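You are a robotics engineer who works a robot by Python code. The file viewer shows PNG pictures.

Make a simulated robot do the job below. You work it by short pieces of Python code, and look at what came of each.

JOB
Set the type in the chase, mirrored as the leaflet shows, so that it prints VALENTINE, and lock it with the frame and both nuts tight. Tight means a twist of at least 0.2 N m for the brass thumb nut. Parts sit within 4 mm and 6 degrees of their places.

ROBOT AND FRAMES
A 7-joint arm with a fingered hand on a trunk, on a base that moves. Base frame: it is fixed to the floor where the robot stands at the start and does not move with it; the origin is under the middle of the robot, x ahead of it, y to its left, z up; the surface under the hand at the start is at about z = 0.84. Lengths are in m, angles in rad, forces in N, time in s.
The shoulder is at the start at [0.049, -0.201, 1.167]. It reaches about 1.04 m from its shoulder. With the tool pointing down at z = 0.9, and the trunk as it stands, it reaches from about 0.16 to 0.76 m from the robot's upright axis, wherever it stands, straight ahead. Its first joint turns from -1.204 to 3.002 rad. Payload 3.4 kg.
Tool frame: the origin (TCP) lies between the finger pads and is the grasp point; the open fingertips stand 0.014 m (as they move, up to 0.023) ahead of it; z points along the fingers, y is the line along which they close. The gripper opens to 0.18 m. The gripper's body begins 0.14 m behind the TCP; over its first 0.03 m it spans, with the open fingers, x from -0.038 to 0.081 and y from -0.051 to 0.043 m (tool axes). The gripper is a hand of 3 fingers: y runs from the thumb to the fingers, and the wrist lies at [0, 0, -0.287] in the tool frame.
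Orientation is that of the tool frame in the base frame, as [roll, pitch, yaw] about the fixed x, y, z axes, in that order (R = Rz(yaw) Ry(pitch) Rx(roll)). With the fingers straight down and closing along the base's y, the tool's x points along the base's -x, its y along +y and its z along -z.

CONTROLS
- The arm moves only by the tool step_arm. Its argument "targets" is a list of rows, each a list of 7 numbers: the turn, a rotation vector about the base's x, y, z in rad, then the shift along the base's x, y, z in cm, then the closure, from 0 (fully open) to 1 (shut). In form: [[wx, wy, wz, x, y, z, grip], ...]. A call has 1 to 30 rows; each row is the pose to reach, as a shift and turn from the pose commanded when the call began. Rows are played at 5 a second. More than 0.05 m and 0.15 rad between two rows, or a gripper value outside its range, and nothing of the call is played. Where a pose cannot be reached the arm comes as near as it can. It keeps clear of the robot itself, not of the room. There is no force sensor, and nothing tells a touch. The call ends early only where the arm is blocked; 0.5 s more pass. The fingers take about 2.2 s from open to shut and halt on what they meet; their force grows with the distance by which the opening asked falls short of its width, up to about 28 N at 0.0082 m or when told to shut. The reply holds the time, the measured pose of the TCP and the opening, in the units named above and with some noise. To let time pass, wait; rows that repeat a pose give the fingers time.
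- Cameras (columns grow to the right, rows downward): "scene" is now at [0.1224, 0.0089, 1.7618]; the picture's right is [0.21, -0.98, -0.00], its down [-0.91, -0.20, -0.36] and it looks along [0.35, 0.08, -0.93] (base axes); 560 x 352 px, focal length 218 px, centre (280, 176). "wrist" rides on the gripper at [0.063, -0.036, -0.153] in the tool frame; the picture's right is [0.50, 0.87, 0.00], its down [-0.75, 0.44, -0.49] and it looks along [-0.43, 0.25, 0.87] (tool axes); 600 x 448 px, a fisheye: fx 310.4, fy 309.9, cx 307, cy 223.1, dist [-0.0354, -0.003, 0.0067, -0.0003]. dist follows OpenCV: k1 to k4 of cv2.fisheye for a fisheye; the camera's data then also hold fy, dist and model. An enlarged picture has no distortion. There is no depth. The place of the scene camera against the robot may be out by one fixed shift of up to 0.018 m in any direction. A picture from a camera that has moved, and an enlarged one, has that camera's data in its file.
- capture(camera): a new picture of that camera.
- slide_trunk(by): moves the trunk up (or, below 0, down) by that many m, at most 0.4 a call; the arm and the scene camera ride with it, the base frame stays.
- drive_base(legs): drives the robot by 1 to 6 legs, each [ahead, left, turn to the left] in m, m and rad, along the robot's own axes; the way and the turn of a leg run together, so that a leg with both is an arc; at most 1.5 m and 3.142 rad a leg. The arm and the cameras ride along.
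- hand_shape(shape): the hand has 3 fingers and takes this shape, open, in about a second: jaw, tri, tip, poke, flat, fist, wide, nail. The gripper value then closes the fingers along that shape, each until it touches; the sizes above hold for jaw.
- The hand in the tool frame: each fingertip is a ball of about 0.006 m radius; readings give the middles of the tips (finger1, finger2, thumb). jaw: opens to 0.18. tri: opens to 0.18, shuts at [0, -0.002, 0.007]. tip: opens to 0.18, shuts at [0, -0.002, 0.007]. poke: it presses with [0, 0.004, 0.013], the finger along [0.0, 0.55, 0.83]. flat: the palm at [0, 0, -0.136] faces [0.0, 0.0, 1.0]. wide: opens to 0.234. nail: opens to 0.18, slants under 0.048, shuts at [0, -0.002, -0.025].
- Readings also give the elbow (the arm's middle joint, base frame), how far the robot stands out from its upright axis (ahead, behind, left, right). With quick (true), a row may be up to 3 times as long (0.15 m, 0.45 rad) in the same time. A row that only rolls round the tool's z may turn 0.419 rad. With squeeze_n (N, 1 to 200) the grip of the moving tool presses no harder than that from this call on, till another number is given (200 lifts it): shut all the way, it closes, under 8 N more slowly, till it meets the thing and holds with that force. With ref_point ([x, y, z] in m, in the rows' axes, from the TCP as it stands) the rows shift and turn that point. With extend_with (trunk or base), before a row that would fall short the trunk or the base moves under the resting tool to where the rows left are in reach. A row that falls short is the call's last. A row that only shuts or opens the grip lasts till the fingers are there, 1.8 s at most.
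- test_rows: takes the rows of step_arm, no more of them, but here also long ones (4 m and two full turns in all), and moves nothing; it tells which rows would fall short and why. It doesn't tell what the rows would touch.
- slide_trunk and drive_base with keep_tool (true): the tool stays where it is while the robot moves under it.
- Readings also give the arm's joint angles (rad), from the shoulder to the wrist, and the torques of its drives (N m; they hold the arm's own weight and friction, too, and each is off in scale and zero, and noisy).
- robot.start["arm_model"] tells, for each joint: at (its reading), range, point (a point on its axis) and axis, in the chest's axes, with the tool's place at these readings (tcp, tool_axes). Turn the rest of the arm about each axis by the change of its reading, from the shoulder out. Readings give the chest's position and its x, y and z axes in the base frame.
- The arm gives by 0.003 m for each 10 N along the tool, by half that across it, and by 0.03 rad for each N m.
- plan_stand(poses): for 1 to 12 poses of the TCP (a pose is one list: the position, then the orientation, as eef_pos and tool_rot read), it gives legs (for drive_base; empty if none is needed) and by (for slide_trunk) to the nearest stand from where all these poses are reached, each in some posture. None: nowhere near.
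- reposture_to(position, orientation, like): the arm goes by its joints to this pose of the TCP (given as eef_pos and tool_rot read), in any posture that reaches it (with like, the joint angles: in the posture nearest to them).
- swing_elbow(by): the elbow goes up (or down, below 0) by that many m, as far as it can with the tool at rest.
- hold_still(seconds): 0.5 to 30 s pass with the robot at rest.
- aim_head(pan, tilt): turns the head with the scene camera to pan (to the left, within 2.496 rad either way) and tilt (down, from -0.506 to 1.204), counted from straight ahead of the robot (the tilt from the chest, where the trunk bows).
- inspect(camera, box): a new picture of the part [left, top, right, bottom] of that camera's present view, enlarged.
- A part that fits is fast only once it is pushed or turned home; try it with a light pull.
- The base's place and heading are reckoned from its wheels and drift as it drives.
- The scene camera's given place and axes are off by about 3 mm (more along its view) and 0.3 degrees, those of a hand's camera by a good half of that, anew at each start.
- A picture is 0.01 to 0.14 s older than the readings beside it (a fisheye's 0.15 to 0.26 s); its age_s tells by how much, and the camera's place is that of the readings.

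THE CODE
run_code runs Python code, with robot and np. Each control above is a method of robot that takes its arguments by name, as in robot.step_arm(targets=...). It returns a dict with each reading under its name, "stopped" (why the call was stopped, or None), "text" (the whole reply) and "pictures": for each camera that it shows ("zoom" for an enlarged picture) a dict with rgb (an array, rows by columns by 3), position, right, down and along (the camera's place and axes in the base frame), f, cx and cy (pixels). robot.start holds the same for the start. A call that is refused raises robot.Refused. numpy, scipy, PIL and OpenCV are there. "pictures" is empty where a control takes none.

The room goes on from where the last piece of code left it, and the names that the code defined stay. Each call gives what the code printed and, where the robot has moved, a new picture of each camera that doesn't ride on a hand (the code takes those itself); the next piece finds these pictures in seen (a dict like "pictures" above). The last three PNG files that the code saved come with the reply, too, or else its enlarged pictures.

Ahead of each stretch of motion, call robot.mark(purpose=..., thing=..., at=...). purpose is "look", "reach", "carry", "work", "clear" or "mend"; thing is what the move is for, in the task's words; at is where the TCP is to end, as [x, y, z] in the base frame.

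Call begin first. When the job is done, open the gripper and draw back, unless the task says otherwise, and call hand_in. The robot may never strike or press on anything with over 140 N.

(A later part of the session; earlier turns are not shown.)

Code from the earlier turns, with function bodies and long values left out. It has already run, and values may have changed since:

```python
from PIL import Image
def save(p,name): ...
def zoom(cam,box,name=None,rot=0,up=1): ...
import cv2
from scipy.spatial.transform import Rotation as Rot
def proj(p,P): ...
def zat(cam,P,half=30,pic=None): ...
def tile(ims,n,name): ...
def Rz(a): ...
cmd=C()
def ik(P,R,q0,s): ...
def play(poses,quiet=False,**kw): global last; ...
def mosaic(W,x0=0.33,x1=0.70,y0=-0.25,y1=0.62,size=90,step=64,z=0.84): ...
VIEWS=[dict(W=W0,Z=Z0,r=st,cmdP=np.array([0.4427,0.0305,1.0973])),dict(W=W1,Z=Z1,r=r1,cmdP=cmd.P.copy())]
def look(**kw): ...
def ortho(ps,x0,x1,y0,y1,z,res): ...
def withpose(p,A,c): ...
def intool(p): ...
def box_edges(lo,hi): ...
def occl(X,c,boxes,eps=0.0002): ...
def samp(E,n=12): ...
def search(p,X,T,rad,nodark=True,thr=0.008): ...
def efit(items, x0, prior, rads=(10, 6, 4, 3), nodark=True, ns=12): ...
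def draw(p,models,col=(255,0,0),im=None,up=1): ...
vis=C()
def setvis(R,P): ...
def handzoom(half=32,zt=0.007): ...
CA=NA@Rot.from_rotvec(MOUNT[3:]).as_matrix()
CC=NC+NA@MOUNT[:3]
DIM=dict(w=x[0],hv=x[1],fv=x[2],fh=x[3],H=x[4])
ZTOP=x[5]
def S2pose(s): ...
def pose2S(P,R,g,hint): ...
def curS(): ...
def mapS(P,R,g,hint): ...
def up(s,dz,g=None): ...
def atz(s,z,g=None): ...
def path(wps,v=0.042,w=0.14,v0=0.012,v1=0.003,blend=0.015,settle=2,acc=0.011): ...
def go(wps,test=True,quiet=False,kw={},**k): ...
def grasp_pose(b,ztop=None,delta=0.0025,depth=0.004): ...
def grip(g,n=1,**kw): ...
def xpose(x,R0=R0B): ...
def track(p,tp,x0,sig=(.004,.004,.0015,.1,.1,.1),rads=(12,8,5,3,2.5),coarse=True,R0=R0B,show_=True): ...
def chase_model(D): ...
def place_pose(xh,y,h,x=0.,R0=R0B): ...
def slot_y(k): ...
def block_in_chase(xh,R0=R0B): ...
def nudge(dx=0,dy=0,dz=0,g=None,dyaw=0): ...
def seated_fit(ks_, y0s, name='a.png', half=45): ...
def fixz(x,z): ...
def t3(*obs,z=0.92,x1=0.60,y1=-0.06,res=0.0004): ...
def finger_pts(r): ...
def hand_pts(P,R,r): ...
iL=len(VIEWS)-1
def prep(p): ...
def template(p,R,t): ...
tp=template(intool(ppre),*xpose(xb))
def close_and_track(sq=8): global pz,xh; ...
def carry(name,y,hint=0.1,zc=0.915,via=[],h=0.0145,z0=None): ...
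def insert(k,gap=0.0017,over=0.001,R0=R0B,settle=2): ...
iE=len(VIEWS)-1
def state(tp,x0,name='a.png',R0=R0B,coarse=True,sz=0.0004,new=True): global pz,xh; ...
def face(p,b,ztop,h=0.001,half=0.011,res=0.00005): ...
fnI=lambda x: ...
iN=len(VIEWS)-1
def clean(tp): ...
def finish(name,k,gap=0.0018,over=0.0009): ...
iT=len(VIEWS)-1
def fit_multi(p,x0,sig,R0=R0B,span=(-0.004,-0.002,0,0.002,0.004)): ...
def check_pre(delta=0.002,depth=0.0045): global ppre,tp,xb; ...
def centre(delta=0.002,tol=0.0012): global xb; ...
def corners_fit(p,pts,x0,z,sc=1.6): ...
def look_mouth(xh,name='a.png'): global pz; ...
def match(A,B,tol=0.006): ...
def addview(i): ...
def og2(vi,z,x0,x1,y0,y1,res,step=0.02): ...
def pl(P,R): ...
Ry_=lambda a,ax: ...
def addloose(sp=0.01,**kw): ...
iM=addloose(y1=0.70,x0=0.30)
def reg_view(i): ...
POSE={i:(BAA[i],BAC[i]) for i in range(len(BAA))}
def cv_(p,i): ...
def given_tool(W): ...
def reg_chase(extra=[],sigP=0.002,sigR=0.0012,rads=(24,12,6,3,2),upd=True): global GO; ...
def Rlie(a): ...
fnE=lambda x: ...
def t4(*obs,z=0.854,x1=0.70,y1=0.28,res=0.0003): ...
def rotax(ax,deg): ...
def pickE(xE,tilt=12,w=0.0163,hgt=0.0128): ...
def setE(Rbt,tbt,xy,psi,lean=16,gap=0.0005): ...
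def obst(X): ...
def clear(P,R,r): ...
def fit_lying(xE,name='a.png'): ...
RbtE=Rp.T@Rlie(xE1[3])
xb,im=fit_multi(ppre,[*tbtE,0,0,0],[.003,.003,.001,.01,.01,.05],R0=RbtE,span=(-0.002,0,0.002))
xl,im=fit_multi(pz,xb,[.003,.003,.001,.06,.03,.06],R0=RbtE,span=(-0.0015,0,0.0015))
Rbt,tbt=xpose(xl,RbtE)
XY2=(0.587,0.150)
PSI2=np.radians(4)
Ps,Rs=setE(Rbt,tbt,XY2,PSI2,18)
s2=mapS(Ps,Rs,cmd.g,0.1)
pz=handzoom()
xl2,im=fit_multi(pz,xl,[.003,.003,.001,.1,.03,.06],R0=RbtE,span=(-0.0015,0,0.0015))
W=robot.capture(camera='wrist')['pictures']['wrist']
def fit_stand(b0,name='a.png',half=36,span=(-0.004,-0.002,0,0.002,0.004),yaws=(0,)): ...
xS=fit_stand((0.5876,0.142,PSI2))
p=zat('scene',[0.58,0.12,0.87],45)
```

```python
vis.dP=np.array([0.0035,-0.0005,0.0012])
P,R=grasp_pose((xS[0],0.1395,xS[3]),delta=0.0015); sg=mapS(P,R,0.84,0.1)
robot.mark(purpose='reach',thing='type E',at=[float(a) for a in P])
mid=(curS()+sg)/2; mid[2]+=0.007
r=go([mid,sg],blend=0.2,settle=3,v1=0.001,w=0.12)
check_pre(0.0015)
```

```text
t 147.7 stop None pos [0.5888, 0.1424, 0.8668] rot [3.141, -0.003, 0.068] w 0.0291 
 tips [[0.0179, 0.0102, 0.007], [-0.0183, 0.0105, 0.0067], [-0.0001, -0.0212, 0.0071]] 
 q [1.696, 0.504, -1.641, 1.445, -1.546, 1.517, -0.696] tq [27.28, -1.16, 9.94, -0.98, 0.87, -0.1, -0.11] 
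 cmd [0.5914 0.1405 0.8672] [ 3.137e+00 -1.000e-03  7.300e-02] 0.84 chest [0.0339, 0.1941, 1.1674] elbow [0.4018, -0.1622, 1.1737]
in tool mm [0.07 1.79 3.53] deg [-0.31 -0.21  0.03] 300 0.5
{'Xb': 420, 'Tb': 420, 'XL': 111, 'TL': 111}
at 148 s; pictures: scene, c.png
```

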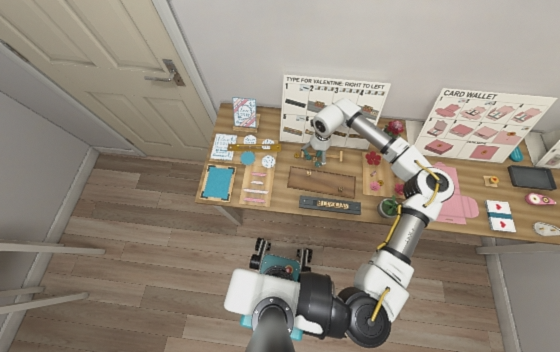

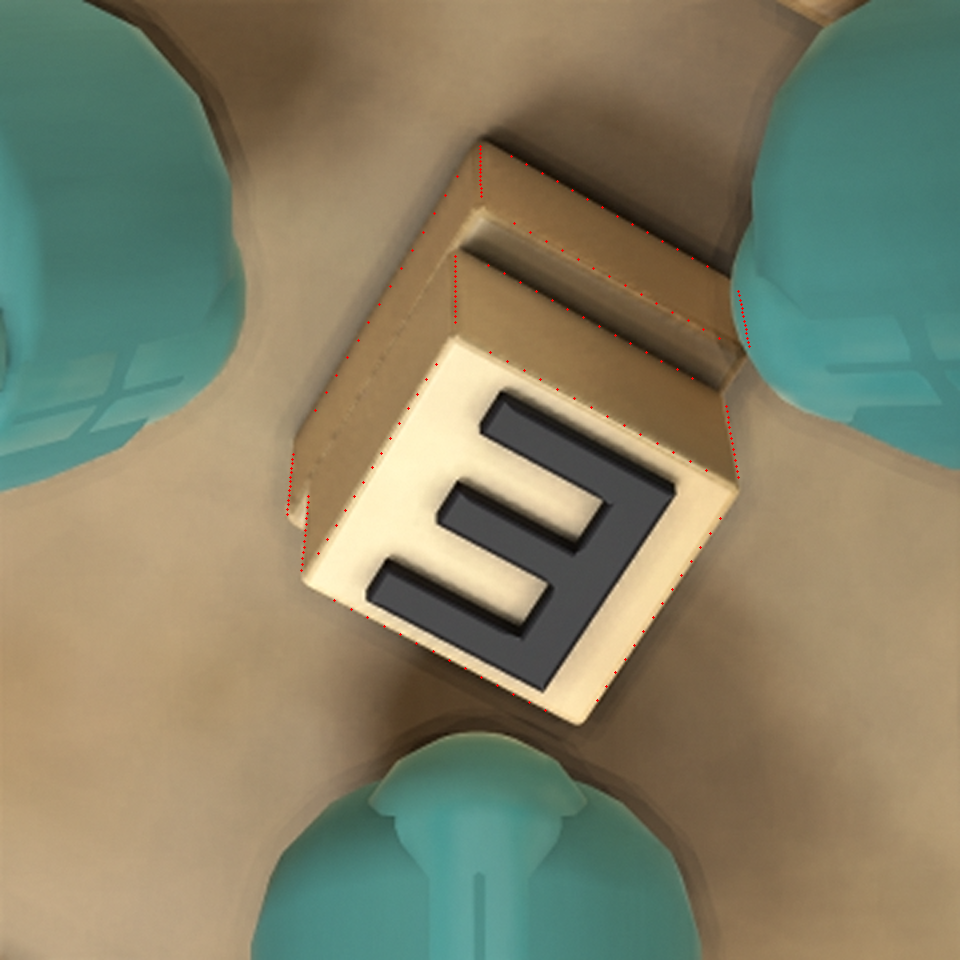

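```python
r=grip(0.944,3,squeeze_n=8); pz=handzoom(); x0=xb.copy(); x0[2]-=0.0008
xh,im=track(pz,tp,x0,sig=(.004,.004,.0005,.1,.1,.1)); Image.fromarray(im).save('a.png')
```

```text
t 149.6 stop None pos [0.5888, 0.1422, 0.8667] rot [3.141, -0.003, 0.068] w 0.0163 
 tips [[0.012, 0.0049, 0.0065], [-0.0107, 0.0043, 0.006], [-0.0003, -0.0086, 0.0051]] 
 q [1.695, 0.504, -1.641, 1.445, -1.546, 1.517, -0.698] tq [27.76, -1.72, 10.04, -1.16, 0.97, -0.02, -0.03] 
 cmd [0.5914 0.1405 0.8672] [ 3.137e+00 -1.000e-03  7.300e-02] 0.944 chest [0.0338, 0.1942, 1.1674] elbow [0.4005, -0.1612, 1.1715]
in tool mm [0.69 3.08 1.39] deg [3.8  0.21 0.13] foot [ 0.77  1.63 23.21] n [97, 156] score 226 sd [0.04 0.03 0.1 ] [0.07 0.06 0.08]
at 150 s; pictures: scene, a.png
```

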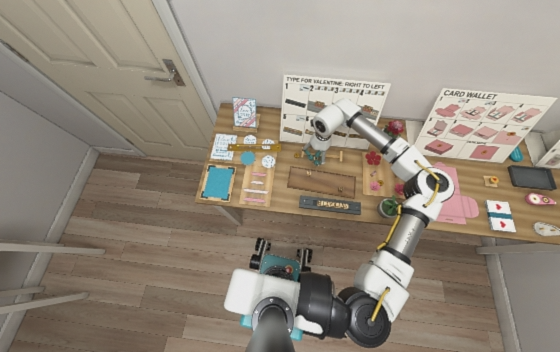

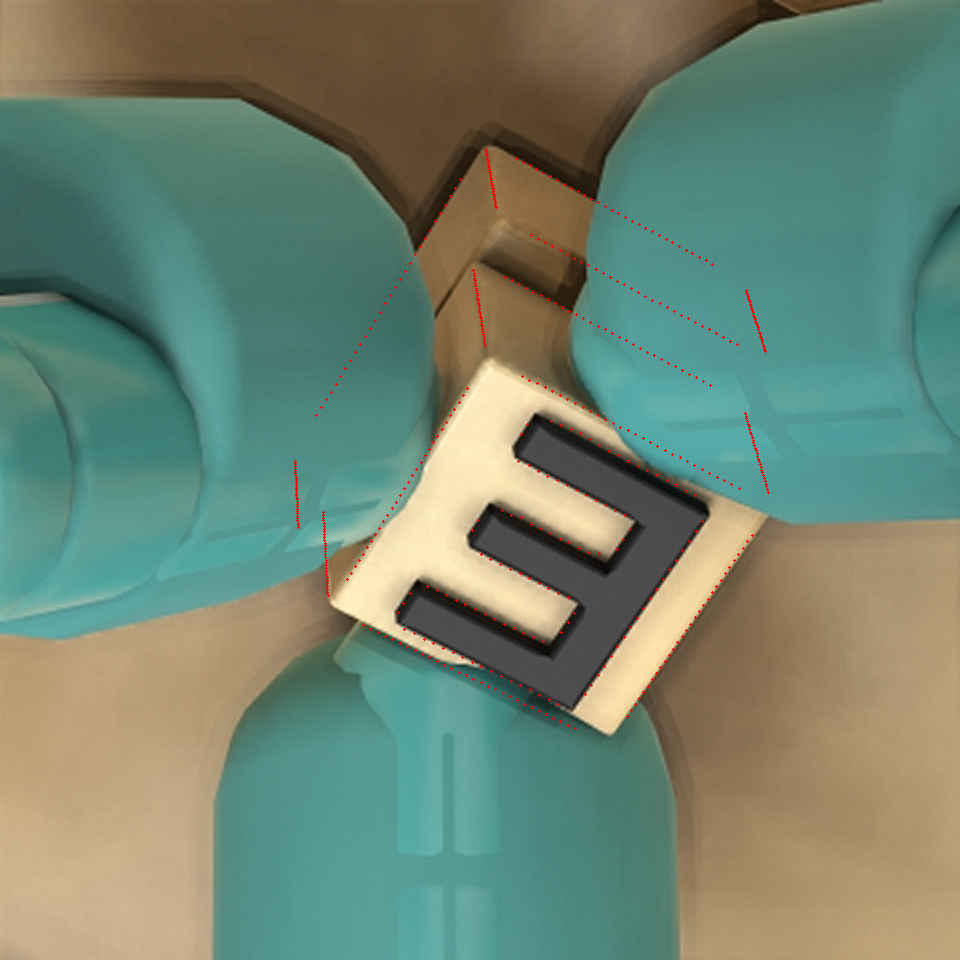

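```python
vis.dP=np.array([0.0028,-0.0018,0.0014]); vis.dR=Rot.from_rotvec([0.004,-0.002,0.001]).as_matrix()
YE=0.0640
P,R=place_pose(xh,YE+0.0025,0.0155); sh=mapS(P,R,cmd.g,0.1)
robot.mark(purpose='carry',thing='type E',at=[float(a) for a in P-[0,0.002,0.013]])
r=go([atz(curS(),0.918),atz(sh,0.918),sh],settle=3,v1=0.001)
state(tp,xh,sz=0.0004);
```

```text
t 152.7 stop None pos [0.3843, 0.1152, 0.886] rot [3.081, 0.003, 0.093] w 0.0155 
 tips [[0.0115, 0.0061, 0.0064], [-0.0105, 0.0046, 0.0059], [-0.0003, -0.0086, 0.0051]] 
 q [1.751, 0.679, -1.648, 2.124, -1.539, 1.578, -0.218] tq [21.31, -1.57, 8.87, -1.11, 0.91, 0.02, -0.07] 
 cmd [0.386  0.1138 0.8889] [3.079e+00 1.000e-03 9.500e-02] 0.944 chest [0.0321, 0.1932, 1.1708] elbow [0.3666, -0.2195, 1.1934]
in tool mm [0.93 3.91 0.76] deg [3.87 0.25 0.99] foot [ 1.03  2.44 22.59] n [93, 110] score 200 sd [0.05 0.04 0.14] [0.12 0.1  0.09]
chase reg: shift mm [0.19 1.48 0.54] mrad [-2.  -0.2  3.1] 300 0.46
vis [0.383  0.1167 0.8869] [3.0786e+00 1.5000e-03 9.1100e-02] cmd-vis mm [ 2.97 -2.81  1.99] mrad [ 0.5 -0.2  4.3]
in chase: top [ 0.15 66.73 27.05] foot [ 0.23 66.83  5.17] deg [ 0.26 -0.19 -1.05]
at 153 s; pictures: scene, a.png
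```

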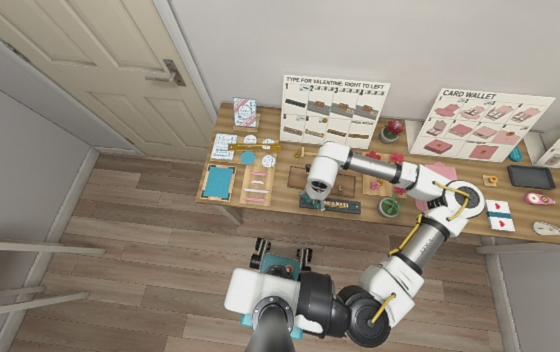

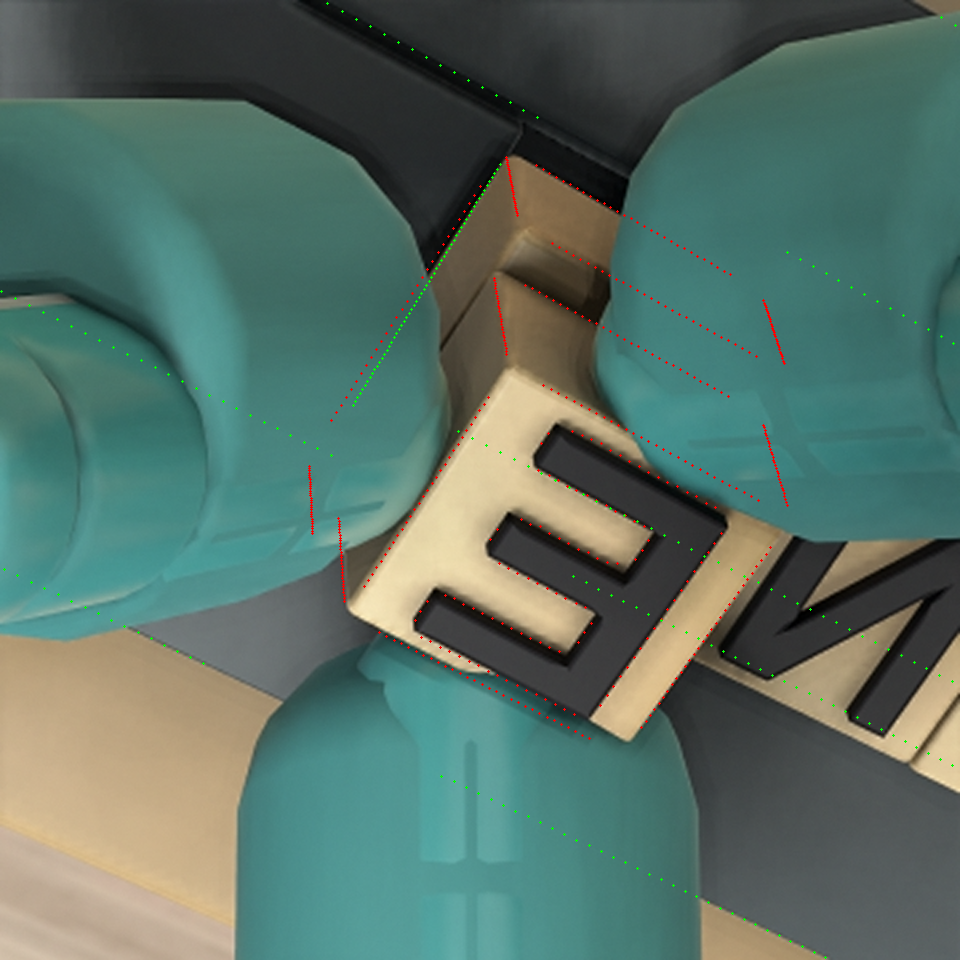

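```python
xh=fixz(xh,0.0013); block_in_chase(xh)
w=[mapS(*place_pose(xh,0.0637,h,x=-0.0001),cmd.g,cmd.yaw) for h in (0.013,0.0108)]
r=go(w,v=0.003,w=0.02,v0=0.003,v1=0.001,blend=0.001,settle=3)
state(tp,xh,sz=0.0001,coarse=False);
```

```text
in chase: top [-6.000e-02  6.655e+01  2.652e+01] foot [2.000e-02 6.665e+01 4.650e+00] deg [ 0.26 -0.19 -1.05]
t 154.3 stop None pos [0.3838, 0.1116, 0.884] rot [3.076, 0.002, 0.108] w 0.0166 
 tips [[0.0122, 0.0045, 0.0052], [-0.0114, 0.0038, 0.0058], [-0.0003, -0.0086, 0.0051]] 
 q [1.747, 0.682, -1.653, 2.126, -1.55, 1.58, -0.237] tq [21.65, -2.22, 8.93, -1.13, 0.92, 0.07, -0.07] 
 cmd [0.3861 0.111  0.8846] [3.074 0.005 0.114] 0.944 chest [0.0321, 0.1932, 1.1708] elbow [0.366, -0.2205, 1.1918]
in tool mm [0.61 3.48 1.35] deg [ 3.05  0.75 -0.24] foot [ 0.89  2.31 23.19] n [100, 79] score 147 sd [0.03 0.02 0.08] [0.13 0.11 0.1 ]
chase reg: shift mm [ 0.25  0.85 -0.66] mrad [-1.5 -0.8  3.2] 284 0.48
vis [0.3834 0.1134 0.883 ] [3.0713e+00 1.0000e-04 1.0800e-01] cmd-vis mm [ 2.75 -2.41  1.59] mrad [2.6 4.9 5.8]
in chase: top [-4.000e-02  6.385e+01  2.261e+01] foot [ 0.25 63.48  0.74] deg [-0.96 -0.74  1.17]
at 154 s; pictures: scene, a.png
```

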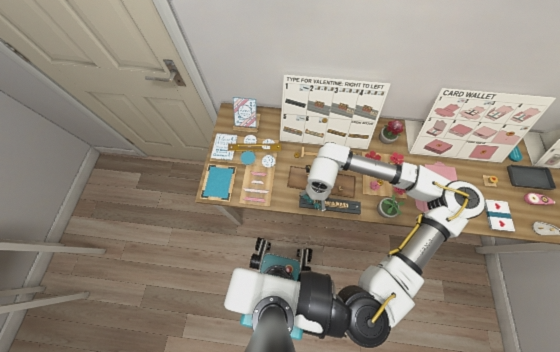

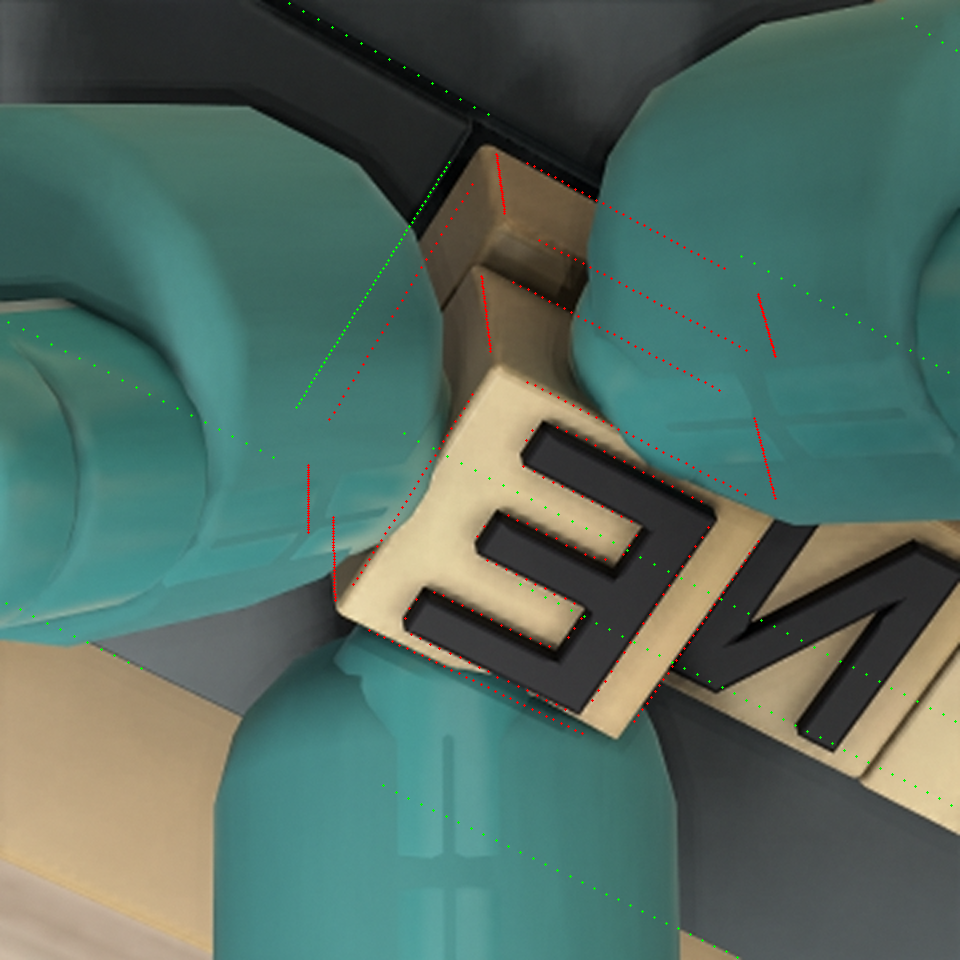

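```python
r=go([nudge(-0.15,-0.2,-8.2)],v=0.003,v0=0.002,v1=0.001,settle=2)
Rb,tb=state(tp,xh,sz=0.0001,coarse=False,name='b.png')
```

```text
t 155.4 stop None pos [0.3835, 0.1126, 0.875] rot [3.076, 0.0, 0.108] w 0.0159 
 tips [[0.0123, 0.0045, 0.0068], [-0.0107, 0.005, 0.006], [-0.0003, -0.0086, 0.0051]] 
 q [1.733, 0.682, -1.662, 2.128, -1.569, 1.571, -0.236] tq [21.15, -1.64, 8.81, -0.87, 0.78, 0.03, -0.02] 
 cmd [0.386  0.1108 0.8764] [3.074 0.005 0.114] 0.944 chest [0.0321, 0.1932, 1.1708] elbow [0.3657, -0.221, 1.1885]
in tool mm [0.62 3.58 1.33] deg [ 5.97 -0.65  0.94] foot [ 0.4   1.31 23.09] n [95, 100] score 184 sd [0.03 0.02 0.08] [0.14 0.09 0.08]
chase reg: shift mm [ 0.44 -1.18  0.24] mrad [-2.9 -0.2  1.2] 271 0.41
vis [0.3835 0.1131 0.8754] [3.0724e+00 1.6000e-03 1.0880e-01] cmd-vis mm [ 2.48 -2.34  1.01] mrad [1.7 3.3 5. ]
in chase: top [ 0.09 63.45 15.  ] foot [-0.19 64.21 -6.86] deg [ 2.    0.73 -0.02]
at 155 s; pictures: scene, b.png
```

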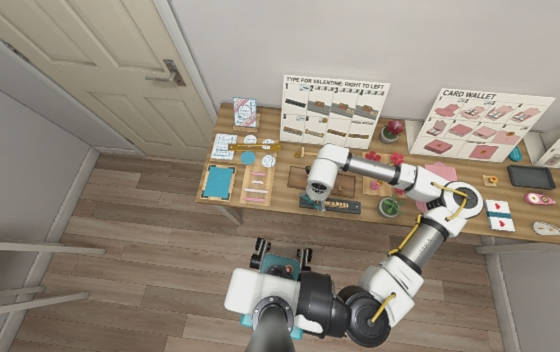

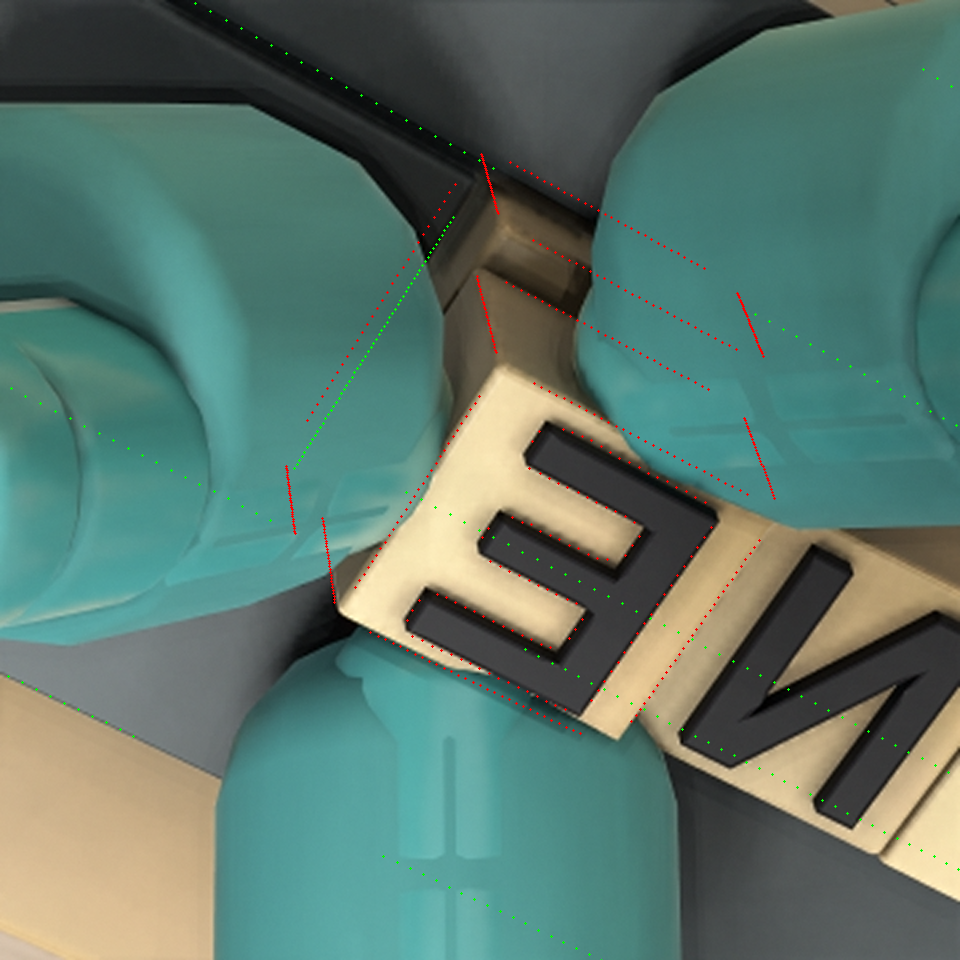

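```python
robot.mark(purpose='clear',thing='last type E',at=[0.386,0.111,0.876])
r=grip(0.85,2)
print(r['text'] if isinstance(r,dict) else r)
import inspect as _i
```

```text
t 156.8 stop None pos [0.3833, 0.1125, 0.8749] rot [3.076, 0.002, 0.108] w 0.027 
 tips [[0.0166, 0.0093, 0.0075], [-0.0169, 0.0084, 0.0067], [-0.0008, -0.0192, 0.0065]] 
 q [1.733, 0.682, -1.662, 2.128, -1.569, 1.571, -0.236] tq [21.69, -2.19, 8.92, -0.83, 0.94, 0.06, -0.03] 
 cmd [0.386  0.1108 0.8764] [3.074 0.005 0.114] 0.85 chest [0.0321, 0.1932, 1.1708] elbow [0.3657, -0.221, 1.1885]
time_s: 156.8
eef_pos: [0.3833, 0.1125, 0.8749]
tool_rot: [3.076, 0.002, 0.108]
width: 0.027
shape: jaw
fingertips: [[0.0166, 0.0093, 0.0075], [-0.0169, 0.0084, 0.0067], [-0.0008, -0.0192, 0.0065]]
joint angles: [1.733, 0.682, -1.662, 2.128, -1.569, 1.571, -0.236]
joint torques: [21.69, -2.19, 8.92, -0.83, 0.94, 0.06, -0.03]
elbow: [0.3657, -0.221, 1.1885]
joints allow a turn about the tool's z of: [3.142, -2.618]
trunk travel left (down, up): [-0.276, 0.266]
robot x, y, heading: [0.0016, 0.2002, 0.005]
stands out: [0.49, 0.262, 0.262, 0.493]
chest position: [0.0321, 0.1932, 1.1708]
chest axes: [[0.9953, 0.0015, -0.0968], [-0.0011, 1.0, 0.0036], [0.0968, -0.0035, 0.9953]]
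head pan, tilt: [0.216, 1.201]
at 157 s; pictures: scene
```

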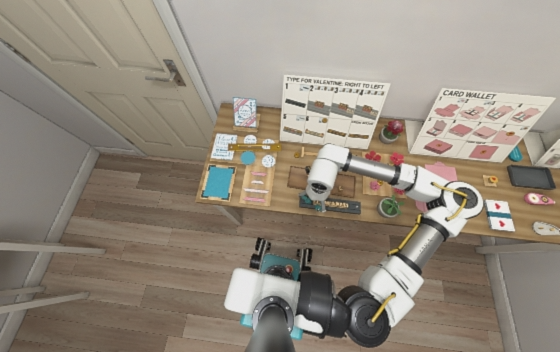

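```python
o=seated_fit(None,[slot_y(8)])
handzoom(120)
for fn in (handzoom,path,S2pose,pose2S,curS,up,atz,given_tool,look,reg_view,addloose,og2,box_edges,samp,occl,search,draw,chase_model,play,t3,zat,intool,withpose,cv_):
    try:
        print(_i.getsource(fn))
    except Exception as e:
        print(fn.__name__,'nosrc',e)
```

```text
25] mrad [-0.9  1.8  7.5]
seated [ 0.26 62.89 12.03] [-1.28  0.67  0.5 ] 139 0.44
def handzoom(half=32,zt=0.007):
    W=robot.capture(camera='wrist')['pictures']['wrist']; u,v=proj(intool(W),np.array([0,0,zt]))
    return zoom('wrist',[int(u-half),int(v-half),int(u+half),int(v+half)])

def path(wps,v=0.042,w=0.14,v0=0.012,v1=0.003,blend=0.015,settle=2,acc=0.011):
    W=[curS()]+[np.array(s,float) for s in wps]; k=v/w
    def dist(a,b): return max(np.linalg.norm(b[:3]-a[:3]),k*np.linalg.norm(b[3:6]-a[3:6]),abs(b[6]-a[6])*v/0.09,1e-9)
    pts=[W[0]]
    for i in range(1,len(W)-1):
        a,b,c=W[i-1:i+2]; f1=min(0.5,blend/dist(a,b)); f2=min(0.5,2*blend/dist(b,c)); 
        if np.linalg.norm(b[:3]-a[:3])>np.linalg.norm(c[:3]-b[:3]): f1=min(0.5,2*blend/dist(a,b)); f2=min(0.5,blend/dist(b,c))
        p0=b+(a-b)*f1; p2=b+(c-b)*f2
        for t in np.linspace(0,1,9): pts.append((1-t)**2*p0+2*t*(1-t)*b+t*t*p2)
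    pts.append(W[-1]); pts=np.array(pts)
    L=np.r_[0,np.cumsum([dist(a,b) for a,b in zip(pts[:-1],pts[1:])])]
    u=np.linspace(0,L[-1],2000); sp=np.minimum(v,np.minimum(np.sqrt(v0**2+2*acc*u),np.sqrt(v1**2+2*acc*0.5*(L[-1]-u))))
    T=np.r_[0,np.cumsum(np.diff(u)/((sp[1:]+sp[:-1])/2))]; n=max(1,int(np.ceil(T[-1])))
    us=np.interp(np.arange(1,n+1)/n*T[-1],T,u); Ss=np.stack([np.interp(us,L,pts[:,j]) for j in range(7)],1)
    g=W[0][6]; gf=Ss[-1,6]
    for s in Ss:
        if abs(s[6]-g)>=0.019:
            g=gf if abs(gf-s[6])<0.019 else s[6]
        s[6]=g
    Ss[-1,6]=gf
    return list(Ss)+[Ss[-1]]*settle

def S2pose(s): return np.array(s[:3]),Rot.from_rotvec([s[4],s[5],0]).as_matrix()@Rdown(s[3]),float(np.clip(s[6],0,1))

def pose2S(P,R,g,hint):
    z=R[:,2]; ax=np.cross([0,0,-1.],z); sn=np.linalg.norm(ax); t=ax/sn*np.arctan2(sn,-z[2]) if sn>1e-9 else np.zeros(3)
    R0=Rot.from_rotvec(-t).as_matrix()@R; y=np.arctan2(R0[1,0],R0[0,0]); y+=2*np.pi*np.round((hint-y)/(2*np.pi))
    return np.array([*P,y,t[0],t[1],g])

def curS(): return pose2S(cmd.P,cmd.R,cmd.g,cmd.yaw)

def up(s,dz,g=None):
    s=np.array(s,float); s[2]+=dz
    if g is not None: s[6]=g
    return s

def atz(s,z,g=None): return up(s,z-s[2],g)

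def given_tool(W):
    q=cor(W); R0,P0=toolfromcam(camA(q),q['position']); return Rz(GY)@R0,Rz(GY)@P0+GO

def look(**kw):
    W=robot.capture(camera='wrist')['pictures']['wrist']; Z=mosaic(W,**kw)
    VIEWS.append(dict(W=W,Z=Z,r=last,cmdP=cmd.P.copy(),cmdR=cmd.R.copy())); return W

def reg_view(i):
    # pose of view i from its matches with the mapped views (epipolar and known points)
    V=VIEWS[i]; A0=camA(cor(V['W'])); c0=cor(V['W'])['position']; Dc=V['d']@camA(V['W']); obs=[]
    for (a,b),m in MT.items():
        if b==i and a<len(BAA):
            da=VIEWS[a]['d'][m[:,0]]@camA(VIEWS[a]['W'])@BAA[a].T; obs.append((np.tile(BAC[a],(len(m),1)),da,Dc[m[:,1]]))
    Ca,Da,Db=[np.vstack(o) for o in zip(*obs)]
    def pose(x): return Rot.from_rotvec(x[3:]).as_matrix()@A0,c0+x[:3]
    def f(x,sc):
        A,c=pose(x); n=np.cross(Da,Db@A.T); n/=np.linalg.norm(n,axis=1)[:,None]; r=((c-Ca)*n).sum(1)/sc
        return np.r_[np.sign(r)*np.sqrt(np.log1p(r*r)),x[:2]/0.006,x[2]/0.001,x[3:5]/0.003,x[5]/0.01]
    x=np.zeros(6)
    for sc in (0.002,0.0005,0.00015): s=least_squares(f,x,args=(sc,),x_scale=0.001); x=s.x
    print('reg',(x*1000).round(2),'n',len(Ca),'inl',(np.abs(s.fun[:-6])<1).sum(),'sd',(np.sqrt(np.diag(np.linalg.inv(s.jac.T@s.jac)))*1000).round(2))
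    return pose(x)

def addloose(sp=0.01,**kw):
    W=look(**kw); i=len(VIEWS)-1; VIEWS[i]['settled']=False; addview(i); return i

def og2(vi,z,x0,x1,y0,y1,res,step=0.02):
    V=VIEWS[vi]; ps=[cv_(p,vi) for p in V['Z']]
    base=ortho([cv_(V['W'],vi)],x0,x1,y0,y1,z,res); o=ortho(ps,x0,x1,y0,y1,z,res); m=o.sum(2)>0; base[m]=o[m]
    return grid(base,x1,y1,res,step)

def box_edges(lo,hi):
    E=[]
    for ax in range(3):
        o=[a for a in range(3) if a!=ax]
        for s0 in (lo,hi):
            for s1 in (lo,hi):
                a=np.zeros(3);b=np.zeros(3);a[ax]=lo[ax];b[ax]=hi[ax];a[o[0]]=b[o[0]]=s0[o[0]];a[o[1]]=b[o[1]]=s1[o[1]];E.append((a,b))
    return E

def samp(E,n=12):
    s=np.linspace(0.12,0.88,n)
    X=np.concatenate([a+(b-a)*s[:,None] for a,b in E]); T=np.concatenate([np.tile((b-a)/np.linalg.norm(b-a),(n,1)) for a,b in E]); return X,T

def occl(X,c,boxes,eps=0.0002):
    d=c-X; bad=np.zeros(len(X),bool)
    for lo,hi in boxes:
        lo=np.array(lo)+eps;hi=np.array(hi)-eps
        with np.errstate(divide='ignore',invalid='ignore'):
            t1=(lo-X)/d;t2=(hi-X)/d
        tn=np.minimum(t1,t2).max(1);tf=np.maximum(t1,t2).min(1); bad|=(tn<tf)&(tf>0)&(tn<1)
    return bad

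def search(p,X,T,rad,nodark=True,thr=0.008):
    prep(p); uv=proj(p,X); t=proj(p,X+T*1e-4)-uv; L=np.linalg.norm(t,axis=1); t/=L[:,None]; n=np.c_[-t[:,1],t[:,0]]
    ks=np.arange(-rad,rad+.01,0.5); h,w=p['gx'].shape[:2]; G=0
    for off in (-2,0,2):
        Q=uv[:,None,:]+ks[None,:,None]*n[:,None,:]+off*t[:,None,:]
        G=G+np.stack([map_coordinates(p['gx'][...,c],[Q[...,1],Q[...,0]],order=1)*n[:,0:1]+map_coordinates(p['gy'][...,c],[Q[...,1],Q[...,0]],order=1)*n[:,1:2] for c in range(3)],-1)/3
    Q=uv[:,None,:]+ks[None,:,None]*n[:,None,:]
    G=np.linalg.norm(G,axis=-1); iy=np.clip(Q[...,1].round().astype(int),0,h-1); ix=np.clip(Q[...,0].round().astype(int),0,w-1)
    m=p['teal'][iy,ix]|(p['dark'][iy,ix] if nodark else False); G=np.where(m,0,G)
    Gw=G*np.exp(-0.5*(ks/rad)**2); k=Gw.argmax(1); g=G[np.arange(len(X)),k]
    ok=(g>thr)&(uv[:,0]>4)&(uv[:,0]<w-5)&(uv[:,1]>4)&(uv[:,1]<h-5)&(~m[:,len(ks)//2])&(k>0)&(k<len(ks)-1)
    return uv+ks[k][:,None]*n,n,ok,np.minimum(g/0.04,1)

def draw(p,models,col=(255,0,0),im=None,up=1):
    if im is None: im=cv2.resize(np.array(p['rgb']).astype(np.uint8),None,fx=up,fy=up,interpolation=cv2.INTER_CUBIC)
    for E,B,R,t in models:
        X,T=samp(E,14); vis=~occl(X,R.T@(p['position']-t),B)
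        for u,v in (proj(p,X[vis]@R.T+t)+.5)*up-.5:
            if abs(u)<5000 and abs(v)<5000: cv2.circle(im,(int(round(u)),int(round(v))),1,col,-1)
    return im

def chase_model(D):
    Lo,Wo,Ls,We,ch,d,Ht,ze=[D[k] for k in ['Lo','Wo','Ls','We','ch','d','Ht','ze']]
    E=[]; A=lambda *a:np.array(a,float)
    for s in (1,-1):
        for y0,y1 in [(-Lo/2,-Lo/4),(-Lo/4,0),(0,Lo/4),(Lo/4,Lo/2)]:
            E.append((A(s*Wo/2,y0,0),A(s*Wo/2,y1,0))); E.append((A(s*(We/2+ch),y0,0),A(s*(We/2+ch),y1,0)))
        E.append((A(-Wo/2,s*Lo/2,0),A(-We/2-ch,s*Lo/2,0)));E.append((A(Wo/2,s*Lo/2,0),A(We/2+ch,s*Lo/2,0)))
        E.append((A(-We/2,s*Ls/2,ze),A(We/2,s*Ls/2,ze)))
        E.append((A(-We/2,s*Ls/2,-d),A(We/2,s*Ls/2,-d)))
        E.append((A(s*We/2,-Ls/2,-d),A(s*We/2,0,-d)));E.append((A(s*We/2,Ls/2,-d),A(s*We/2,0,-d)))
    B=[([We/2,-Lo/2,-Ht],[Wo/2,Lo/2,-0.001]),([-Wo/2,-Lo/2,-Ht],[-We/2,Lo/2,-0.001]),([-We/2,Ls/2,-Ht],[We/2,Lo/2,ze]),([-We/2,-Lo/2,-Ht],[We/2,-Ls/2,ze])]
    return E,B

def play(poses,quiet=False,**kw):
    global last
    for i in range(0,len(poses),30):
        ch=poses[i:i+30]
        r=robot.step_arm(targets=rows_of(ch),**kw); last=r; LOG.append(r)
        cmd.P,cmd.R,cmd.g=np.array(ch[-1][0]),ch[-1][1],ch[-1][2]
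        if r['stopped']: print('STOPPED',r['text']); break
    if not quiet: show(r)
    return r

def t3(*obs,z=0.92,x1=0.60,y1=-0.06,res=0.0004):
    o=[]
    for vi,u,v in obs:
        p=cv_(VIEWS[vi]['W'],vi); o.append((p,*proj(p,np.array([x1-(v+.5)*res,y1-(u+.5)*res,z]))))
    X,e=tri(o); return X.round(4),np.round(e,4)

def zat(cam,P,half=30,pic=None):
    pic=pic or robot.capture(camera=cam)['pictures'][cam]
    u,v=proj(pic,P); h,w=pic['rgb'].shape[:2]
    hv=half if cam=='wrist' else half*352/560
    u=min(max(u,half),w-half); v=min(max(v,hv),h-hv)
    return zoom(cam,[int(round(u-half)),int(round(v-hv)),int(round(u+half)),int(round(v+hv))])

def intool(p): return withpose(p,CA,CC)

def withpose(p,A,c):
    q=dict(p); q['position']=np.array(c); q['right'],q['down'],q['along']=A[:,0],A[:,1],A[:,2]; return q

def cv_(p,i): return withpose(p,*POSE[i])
at 157 s; pictures: a.png
```

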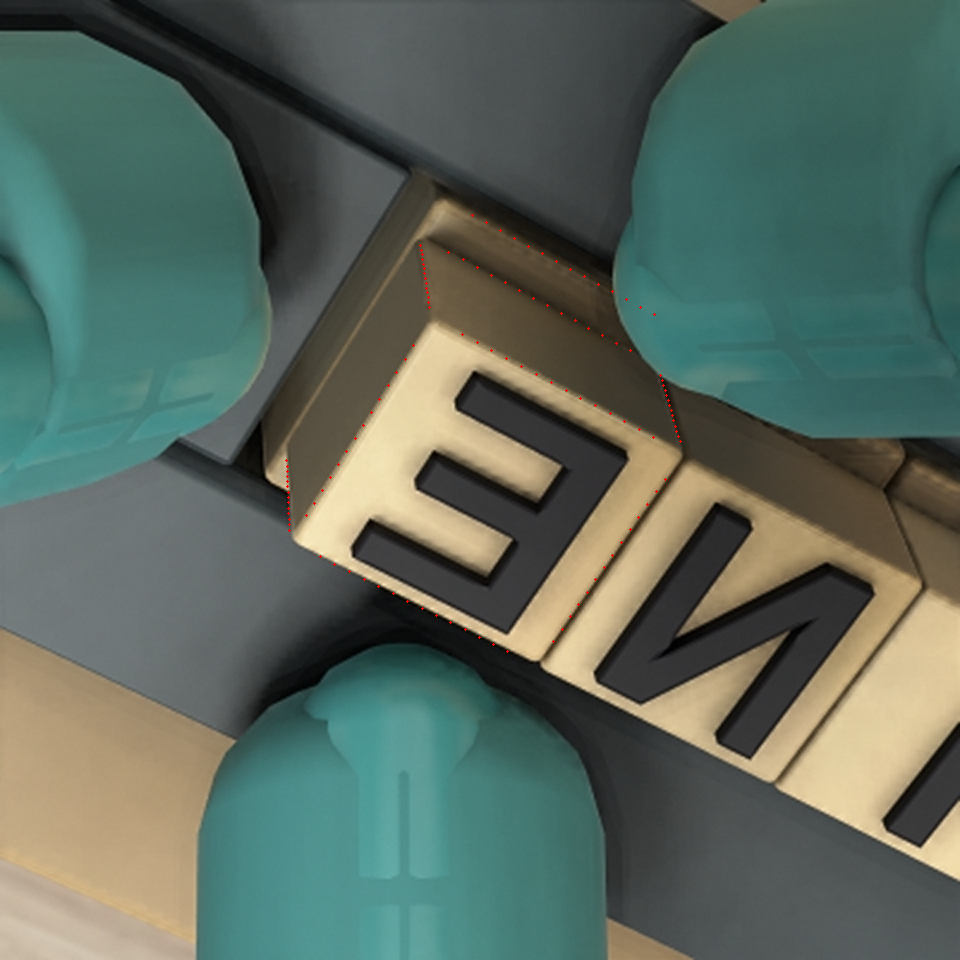

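```python
print(iL,iE,iN,iT,iM,len(VIEWS),list(POSE.keys()) if isinstance(POSE,dict) else len(POSE))
for i in (iE,iM,iN): print(i,POSE[i][1].round(4))
save(og2(iM,0.8615,0.50,0.68,0.28,0.58,0.00025),'a.png')
save(og2(iE,0.8615,0.50,0.68,0.28,0.58,0.00025),'b.png')
W=robot.capture(camera='wrist')['pictures']['wrist']; save(cv2.resize(np.array(W['rgb']).astype(np.uint8),None,fx=2,fy=2),'c.png')
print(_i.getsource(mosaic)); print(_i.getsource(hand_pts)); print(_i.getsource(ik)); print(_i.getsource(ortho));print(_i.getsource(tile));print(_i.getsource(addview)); print(DIM, CD if 'CD' in globals() else '')
```

```text
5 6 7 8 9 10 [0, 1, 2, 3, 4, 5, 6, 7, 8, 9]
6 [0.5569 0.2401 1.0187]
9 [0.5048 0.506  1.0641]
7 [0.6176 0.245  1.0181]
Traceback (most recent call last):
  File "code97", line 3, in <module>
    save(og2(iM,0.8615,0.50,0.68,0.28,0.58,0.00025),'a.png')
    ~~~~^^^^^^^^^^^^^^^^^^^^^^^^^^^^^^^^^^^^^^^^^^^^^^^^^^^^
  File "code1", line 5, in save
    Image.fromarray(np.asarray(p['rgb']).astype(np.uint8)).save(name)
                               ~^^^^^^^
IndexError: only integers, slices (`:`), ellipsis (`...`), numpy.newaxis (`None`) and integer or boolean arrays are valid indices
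at 157 s; pictures: none, as the robot has not moved
```

```python
def sv(a,n): Image.fromarray(np.asarray(a).astype(np.uint8)).save(n)
sv(og2(iM,0.8615,0.50,0.68,0.28,0.58,0.00025),'a.png')
sv(og2(iE,0.8615,0.50,0.68,0.28,0.58,0.00025),'b.png')
W=robot.capture(camera='wrist')['pictures']['wrist']; sv(cv2.resize(np.array(W['rgb']).astype(np.uint8),None,fx=2,fy=2),'c.png')
print(DIM)
```

```text
{'w': np.float64(0.015728937210441014), 'hv': np.float64(0.01487966402270763), 'fv': np.float64(0.019867984832948396), 'fh': np.float64(0.010239588794154807), 'H': np.float64(0.021876649186418788)}
at 157 s; pictures: a.png, b.png, c.png
```

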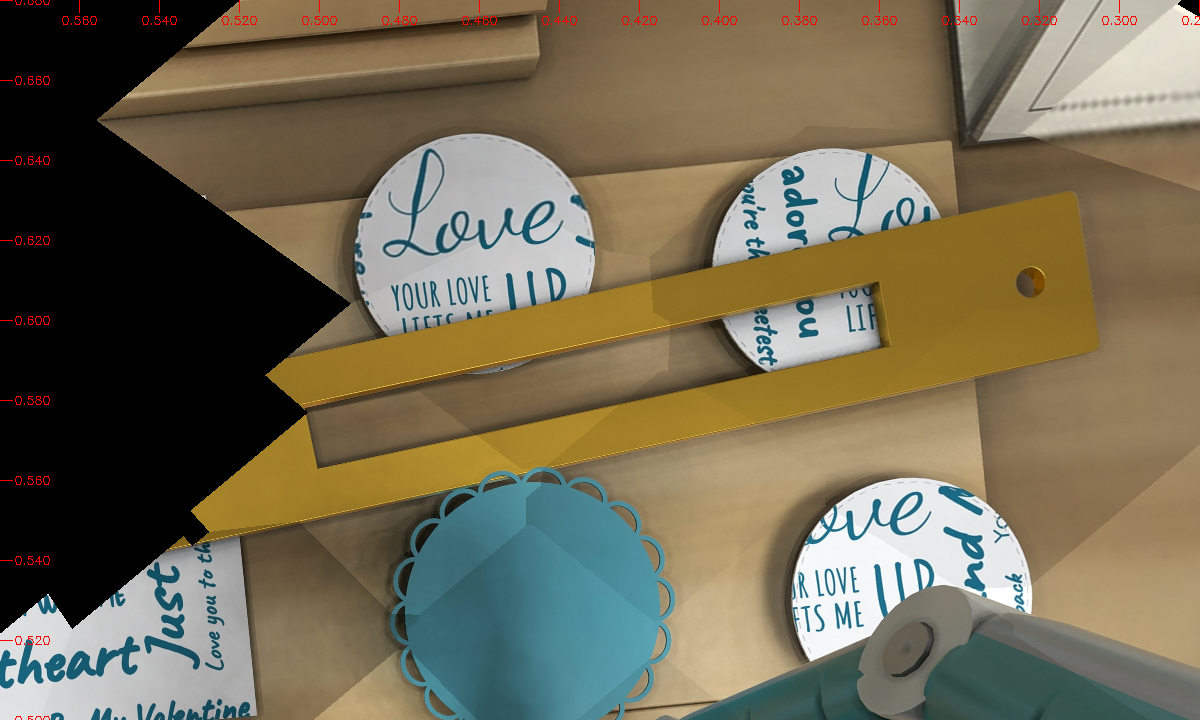

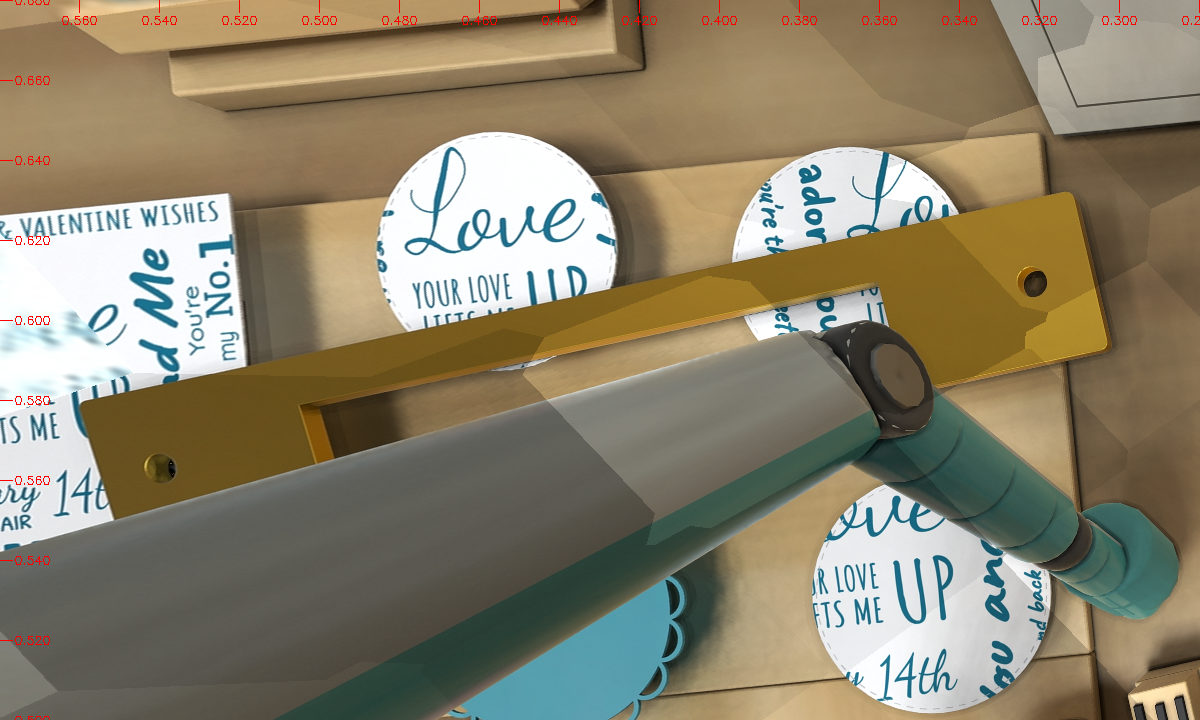

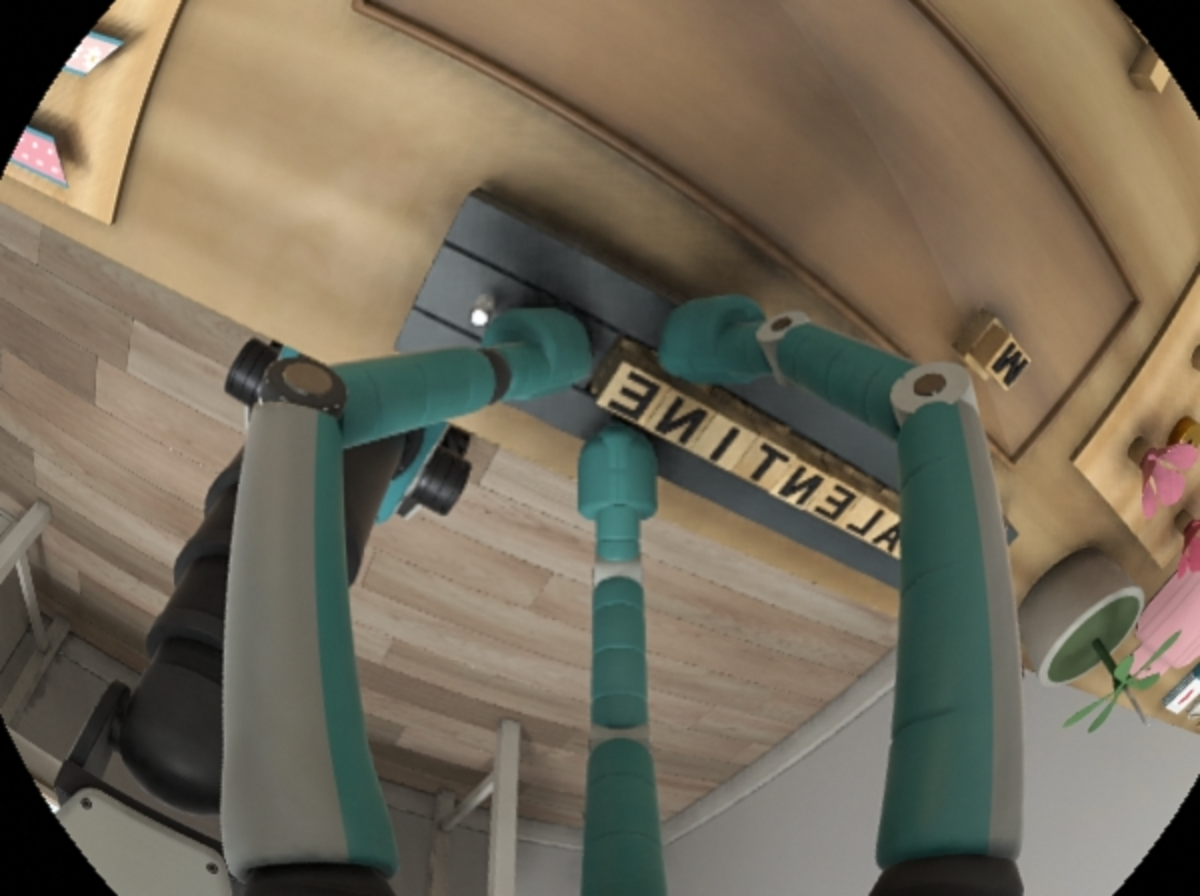

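```python
FD=dict(L=0.250,W=0.0395,Lw=0.146,Ww=0.016,th=0.003,hs=0.222,hd=0.007)
def circ(c,r,z,n=8):
    a=np.linspace(0,2*np.pi,n+1); k=r/(0.5+0.5*np.cos(np.pi/n))/1.01
    P=np.c_[c[0]+k*np.cos(a),c[1]+k*np.sin(a),np.full(n+1,z)]; return list(zip(P[:-1],P[1:]))
def frame_model(D,bottom=True,holes=True):
    L,W,Lw,Ww,th,hs,hd=[D[k] for k in ['L','W','Lw','Ww','th','hs','hd']]; A=lambda *a:np.array(a,float); E=[]
    for z in ((0,-th) if bottom else (0,)):
        for s in (1,-1):
            ys=np.linspace(-L/2+.002,L/2-.002,9)
            for y0,y1 in zip(ys[:-1],ys[1:]): E.append((A(s*W/2,y0,z),A(s*W/2,y1,z)))
            ys=np.linspace(-Lw/2,Lw/2,6)
            for y0,y1 in zip(ys[:-1],ys[1:]): E.append((A(s*Ww/2,y0,z),A(s*Ww/2,y1,z)))
            E.append((A(-W/2,s*L/2,z),A(0,s*L/2,z)));E.append((A(W/2,s*L/2,z),A(0,s*L/2,z)))
            E.append((A(-Ww/2,s*Lw/2,z),A(Ww/2,s*Lw/2,z)))
    if holes:
        for s in (1,-1): E+=circ((0,s*hs/2),hd/2,0)
    B=[([Ww/2,-L/2,-th],[W/2,L/2,0]),([-W/2,-L/2,-th],[-Ww/2,L/2,0]),([-W/2,Lw/2,-th],[W/2,L/2,0]),([-W/2,-L/2,-th],[W/2,-Lw/2,0])]
    return E,B
class FR: pass
FR.t=np.array([0.5863,0.4311,0.8615]); FR.R=Rz(np.arctan2(0.2093,0.978))
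def seen_(p,X,m=0):
    uv=proj(p,X); h,w=p['rgb'].shape[:2]; return ((uv[:,0]>m)&(uv[:,0]<w-m)&(uv[:,1]>m)&(uv[:,1]<h-m))
Xs=samp(frame_model(FD)[0],4)[0]@FR.R.T+FR.t
for vi in (iM,iE,iN,iT,4):
    ps=[cv_(p,vi) for p in VIEWS[vi]['Z']]
    print(vi,[int(seen_(p,Xs).sum()) for p in ps if seen_(p,Xs).sum()>0])
ims=[]
for vi in (iM,iE):
    for P in ([0,-0.111,0],[0,-0.073,0],[0,0.073,0],[-0.02,0.02,0]):
        X=(FR.R@P+FR.t)[None]; ps=[cv_(p,vi) for p in VIEWS[vi]['Z']]
        p=min(ps,key=lambda p:np.abs(proj(p,X)[0]-np.array(p['rgb'].shape[1::-1])/2).max())
        ims.append(draw(p,[(*frame_model(FD),FR.R,FR.t)]))
tile(ims[:4],2,'a.png'); tile(ims[4:],2,'b.png')
```

```text
9 [2, 17, 70, 1, 122, 53, 81, 172, 97]
6 [14, 50, 110, 7, 70, 118, 129, 177, 10, 38, 17, 3]
7 []
8 []
4 []
at 157 s; pictures: a.png, b.png
```

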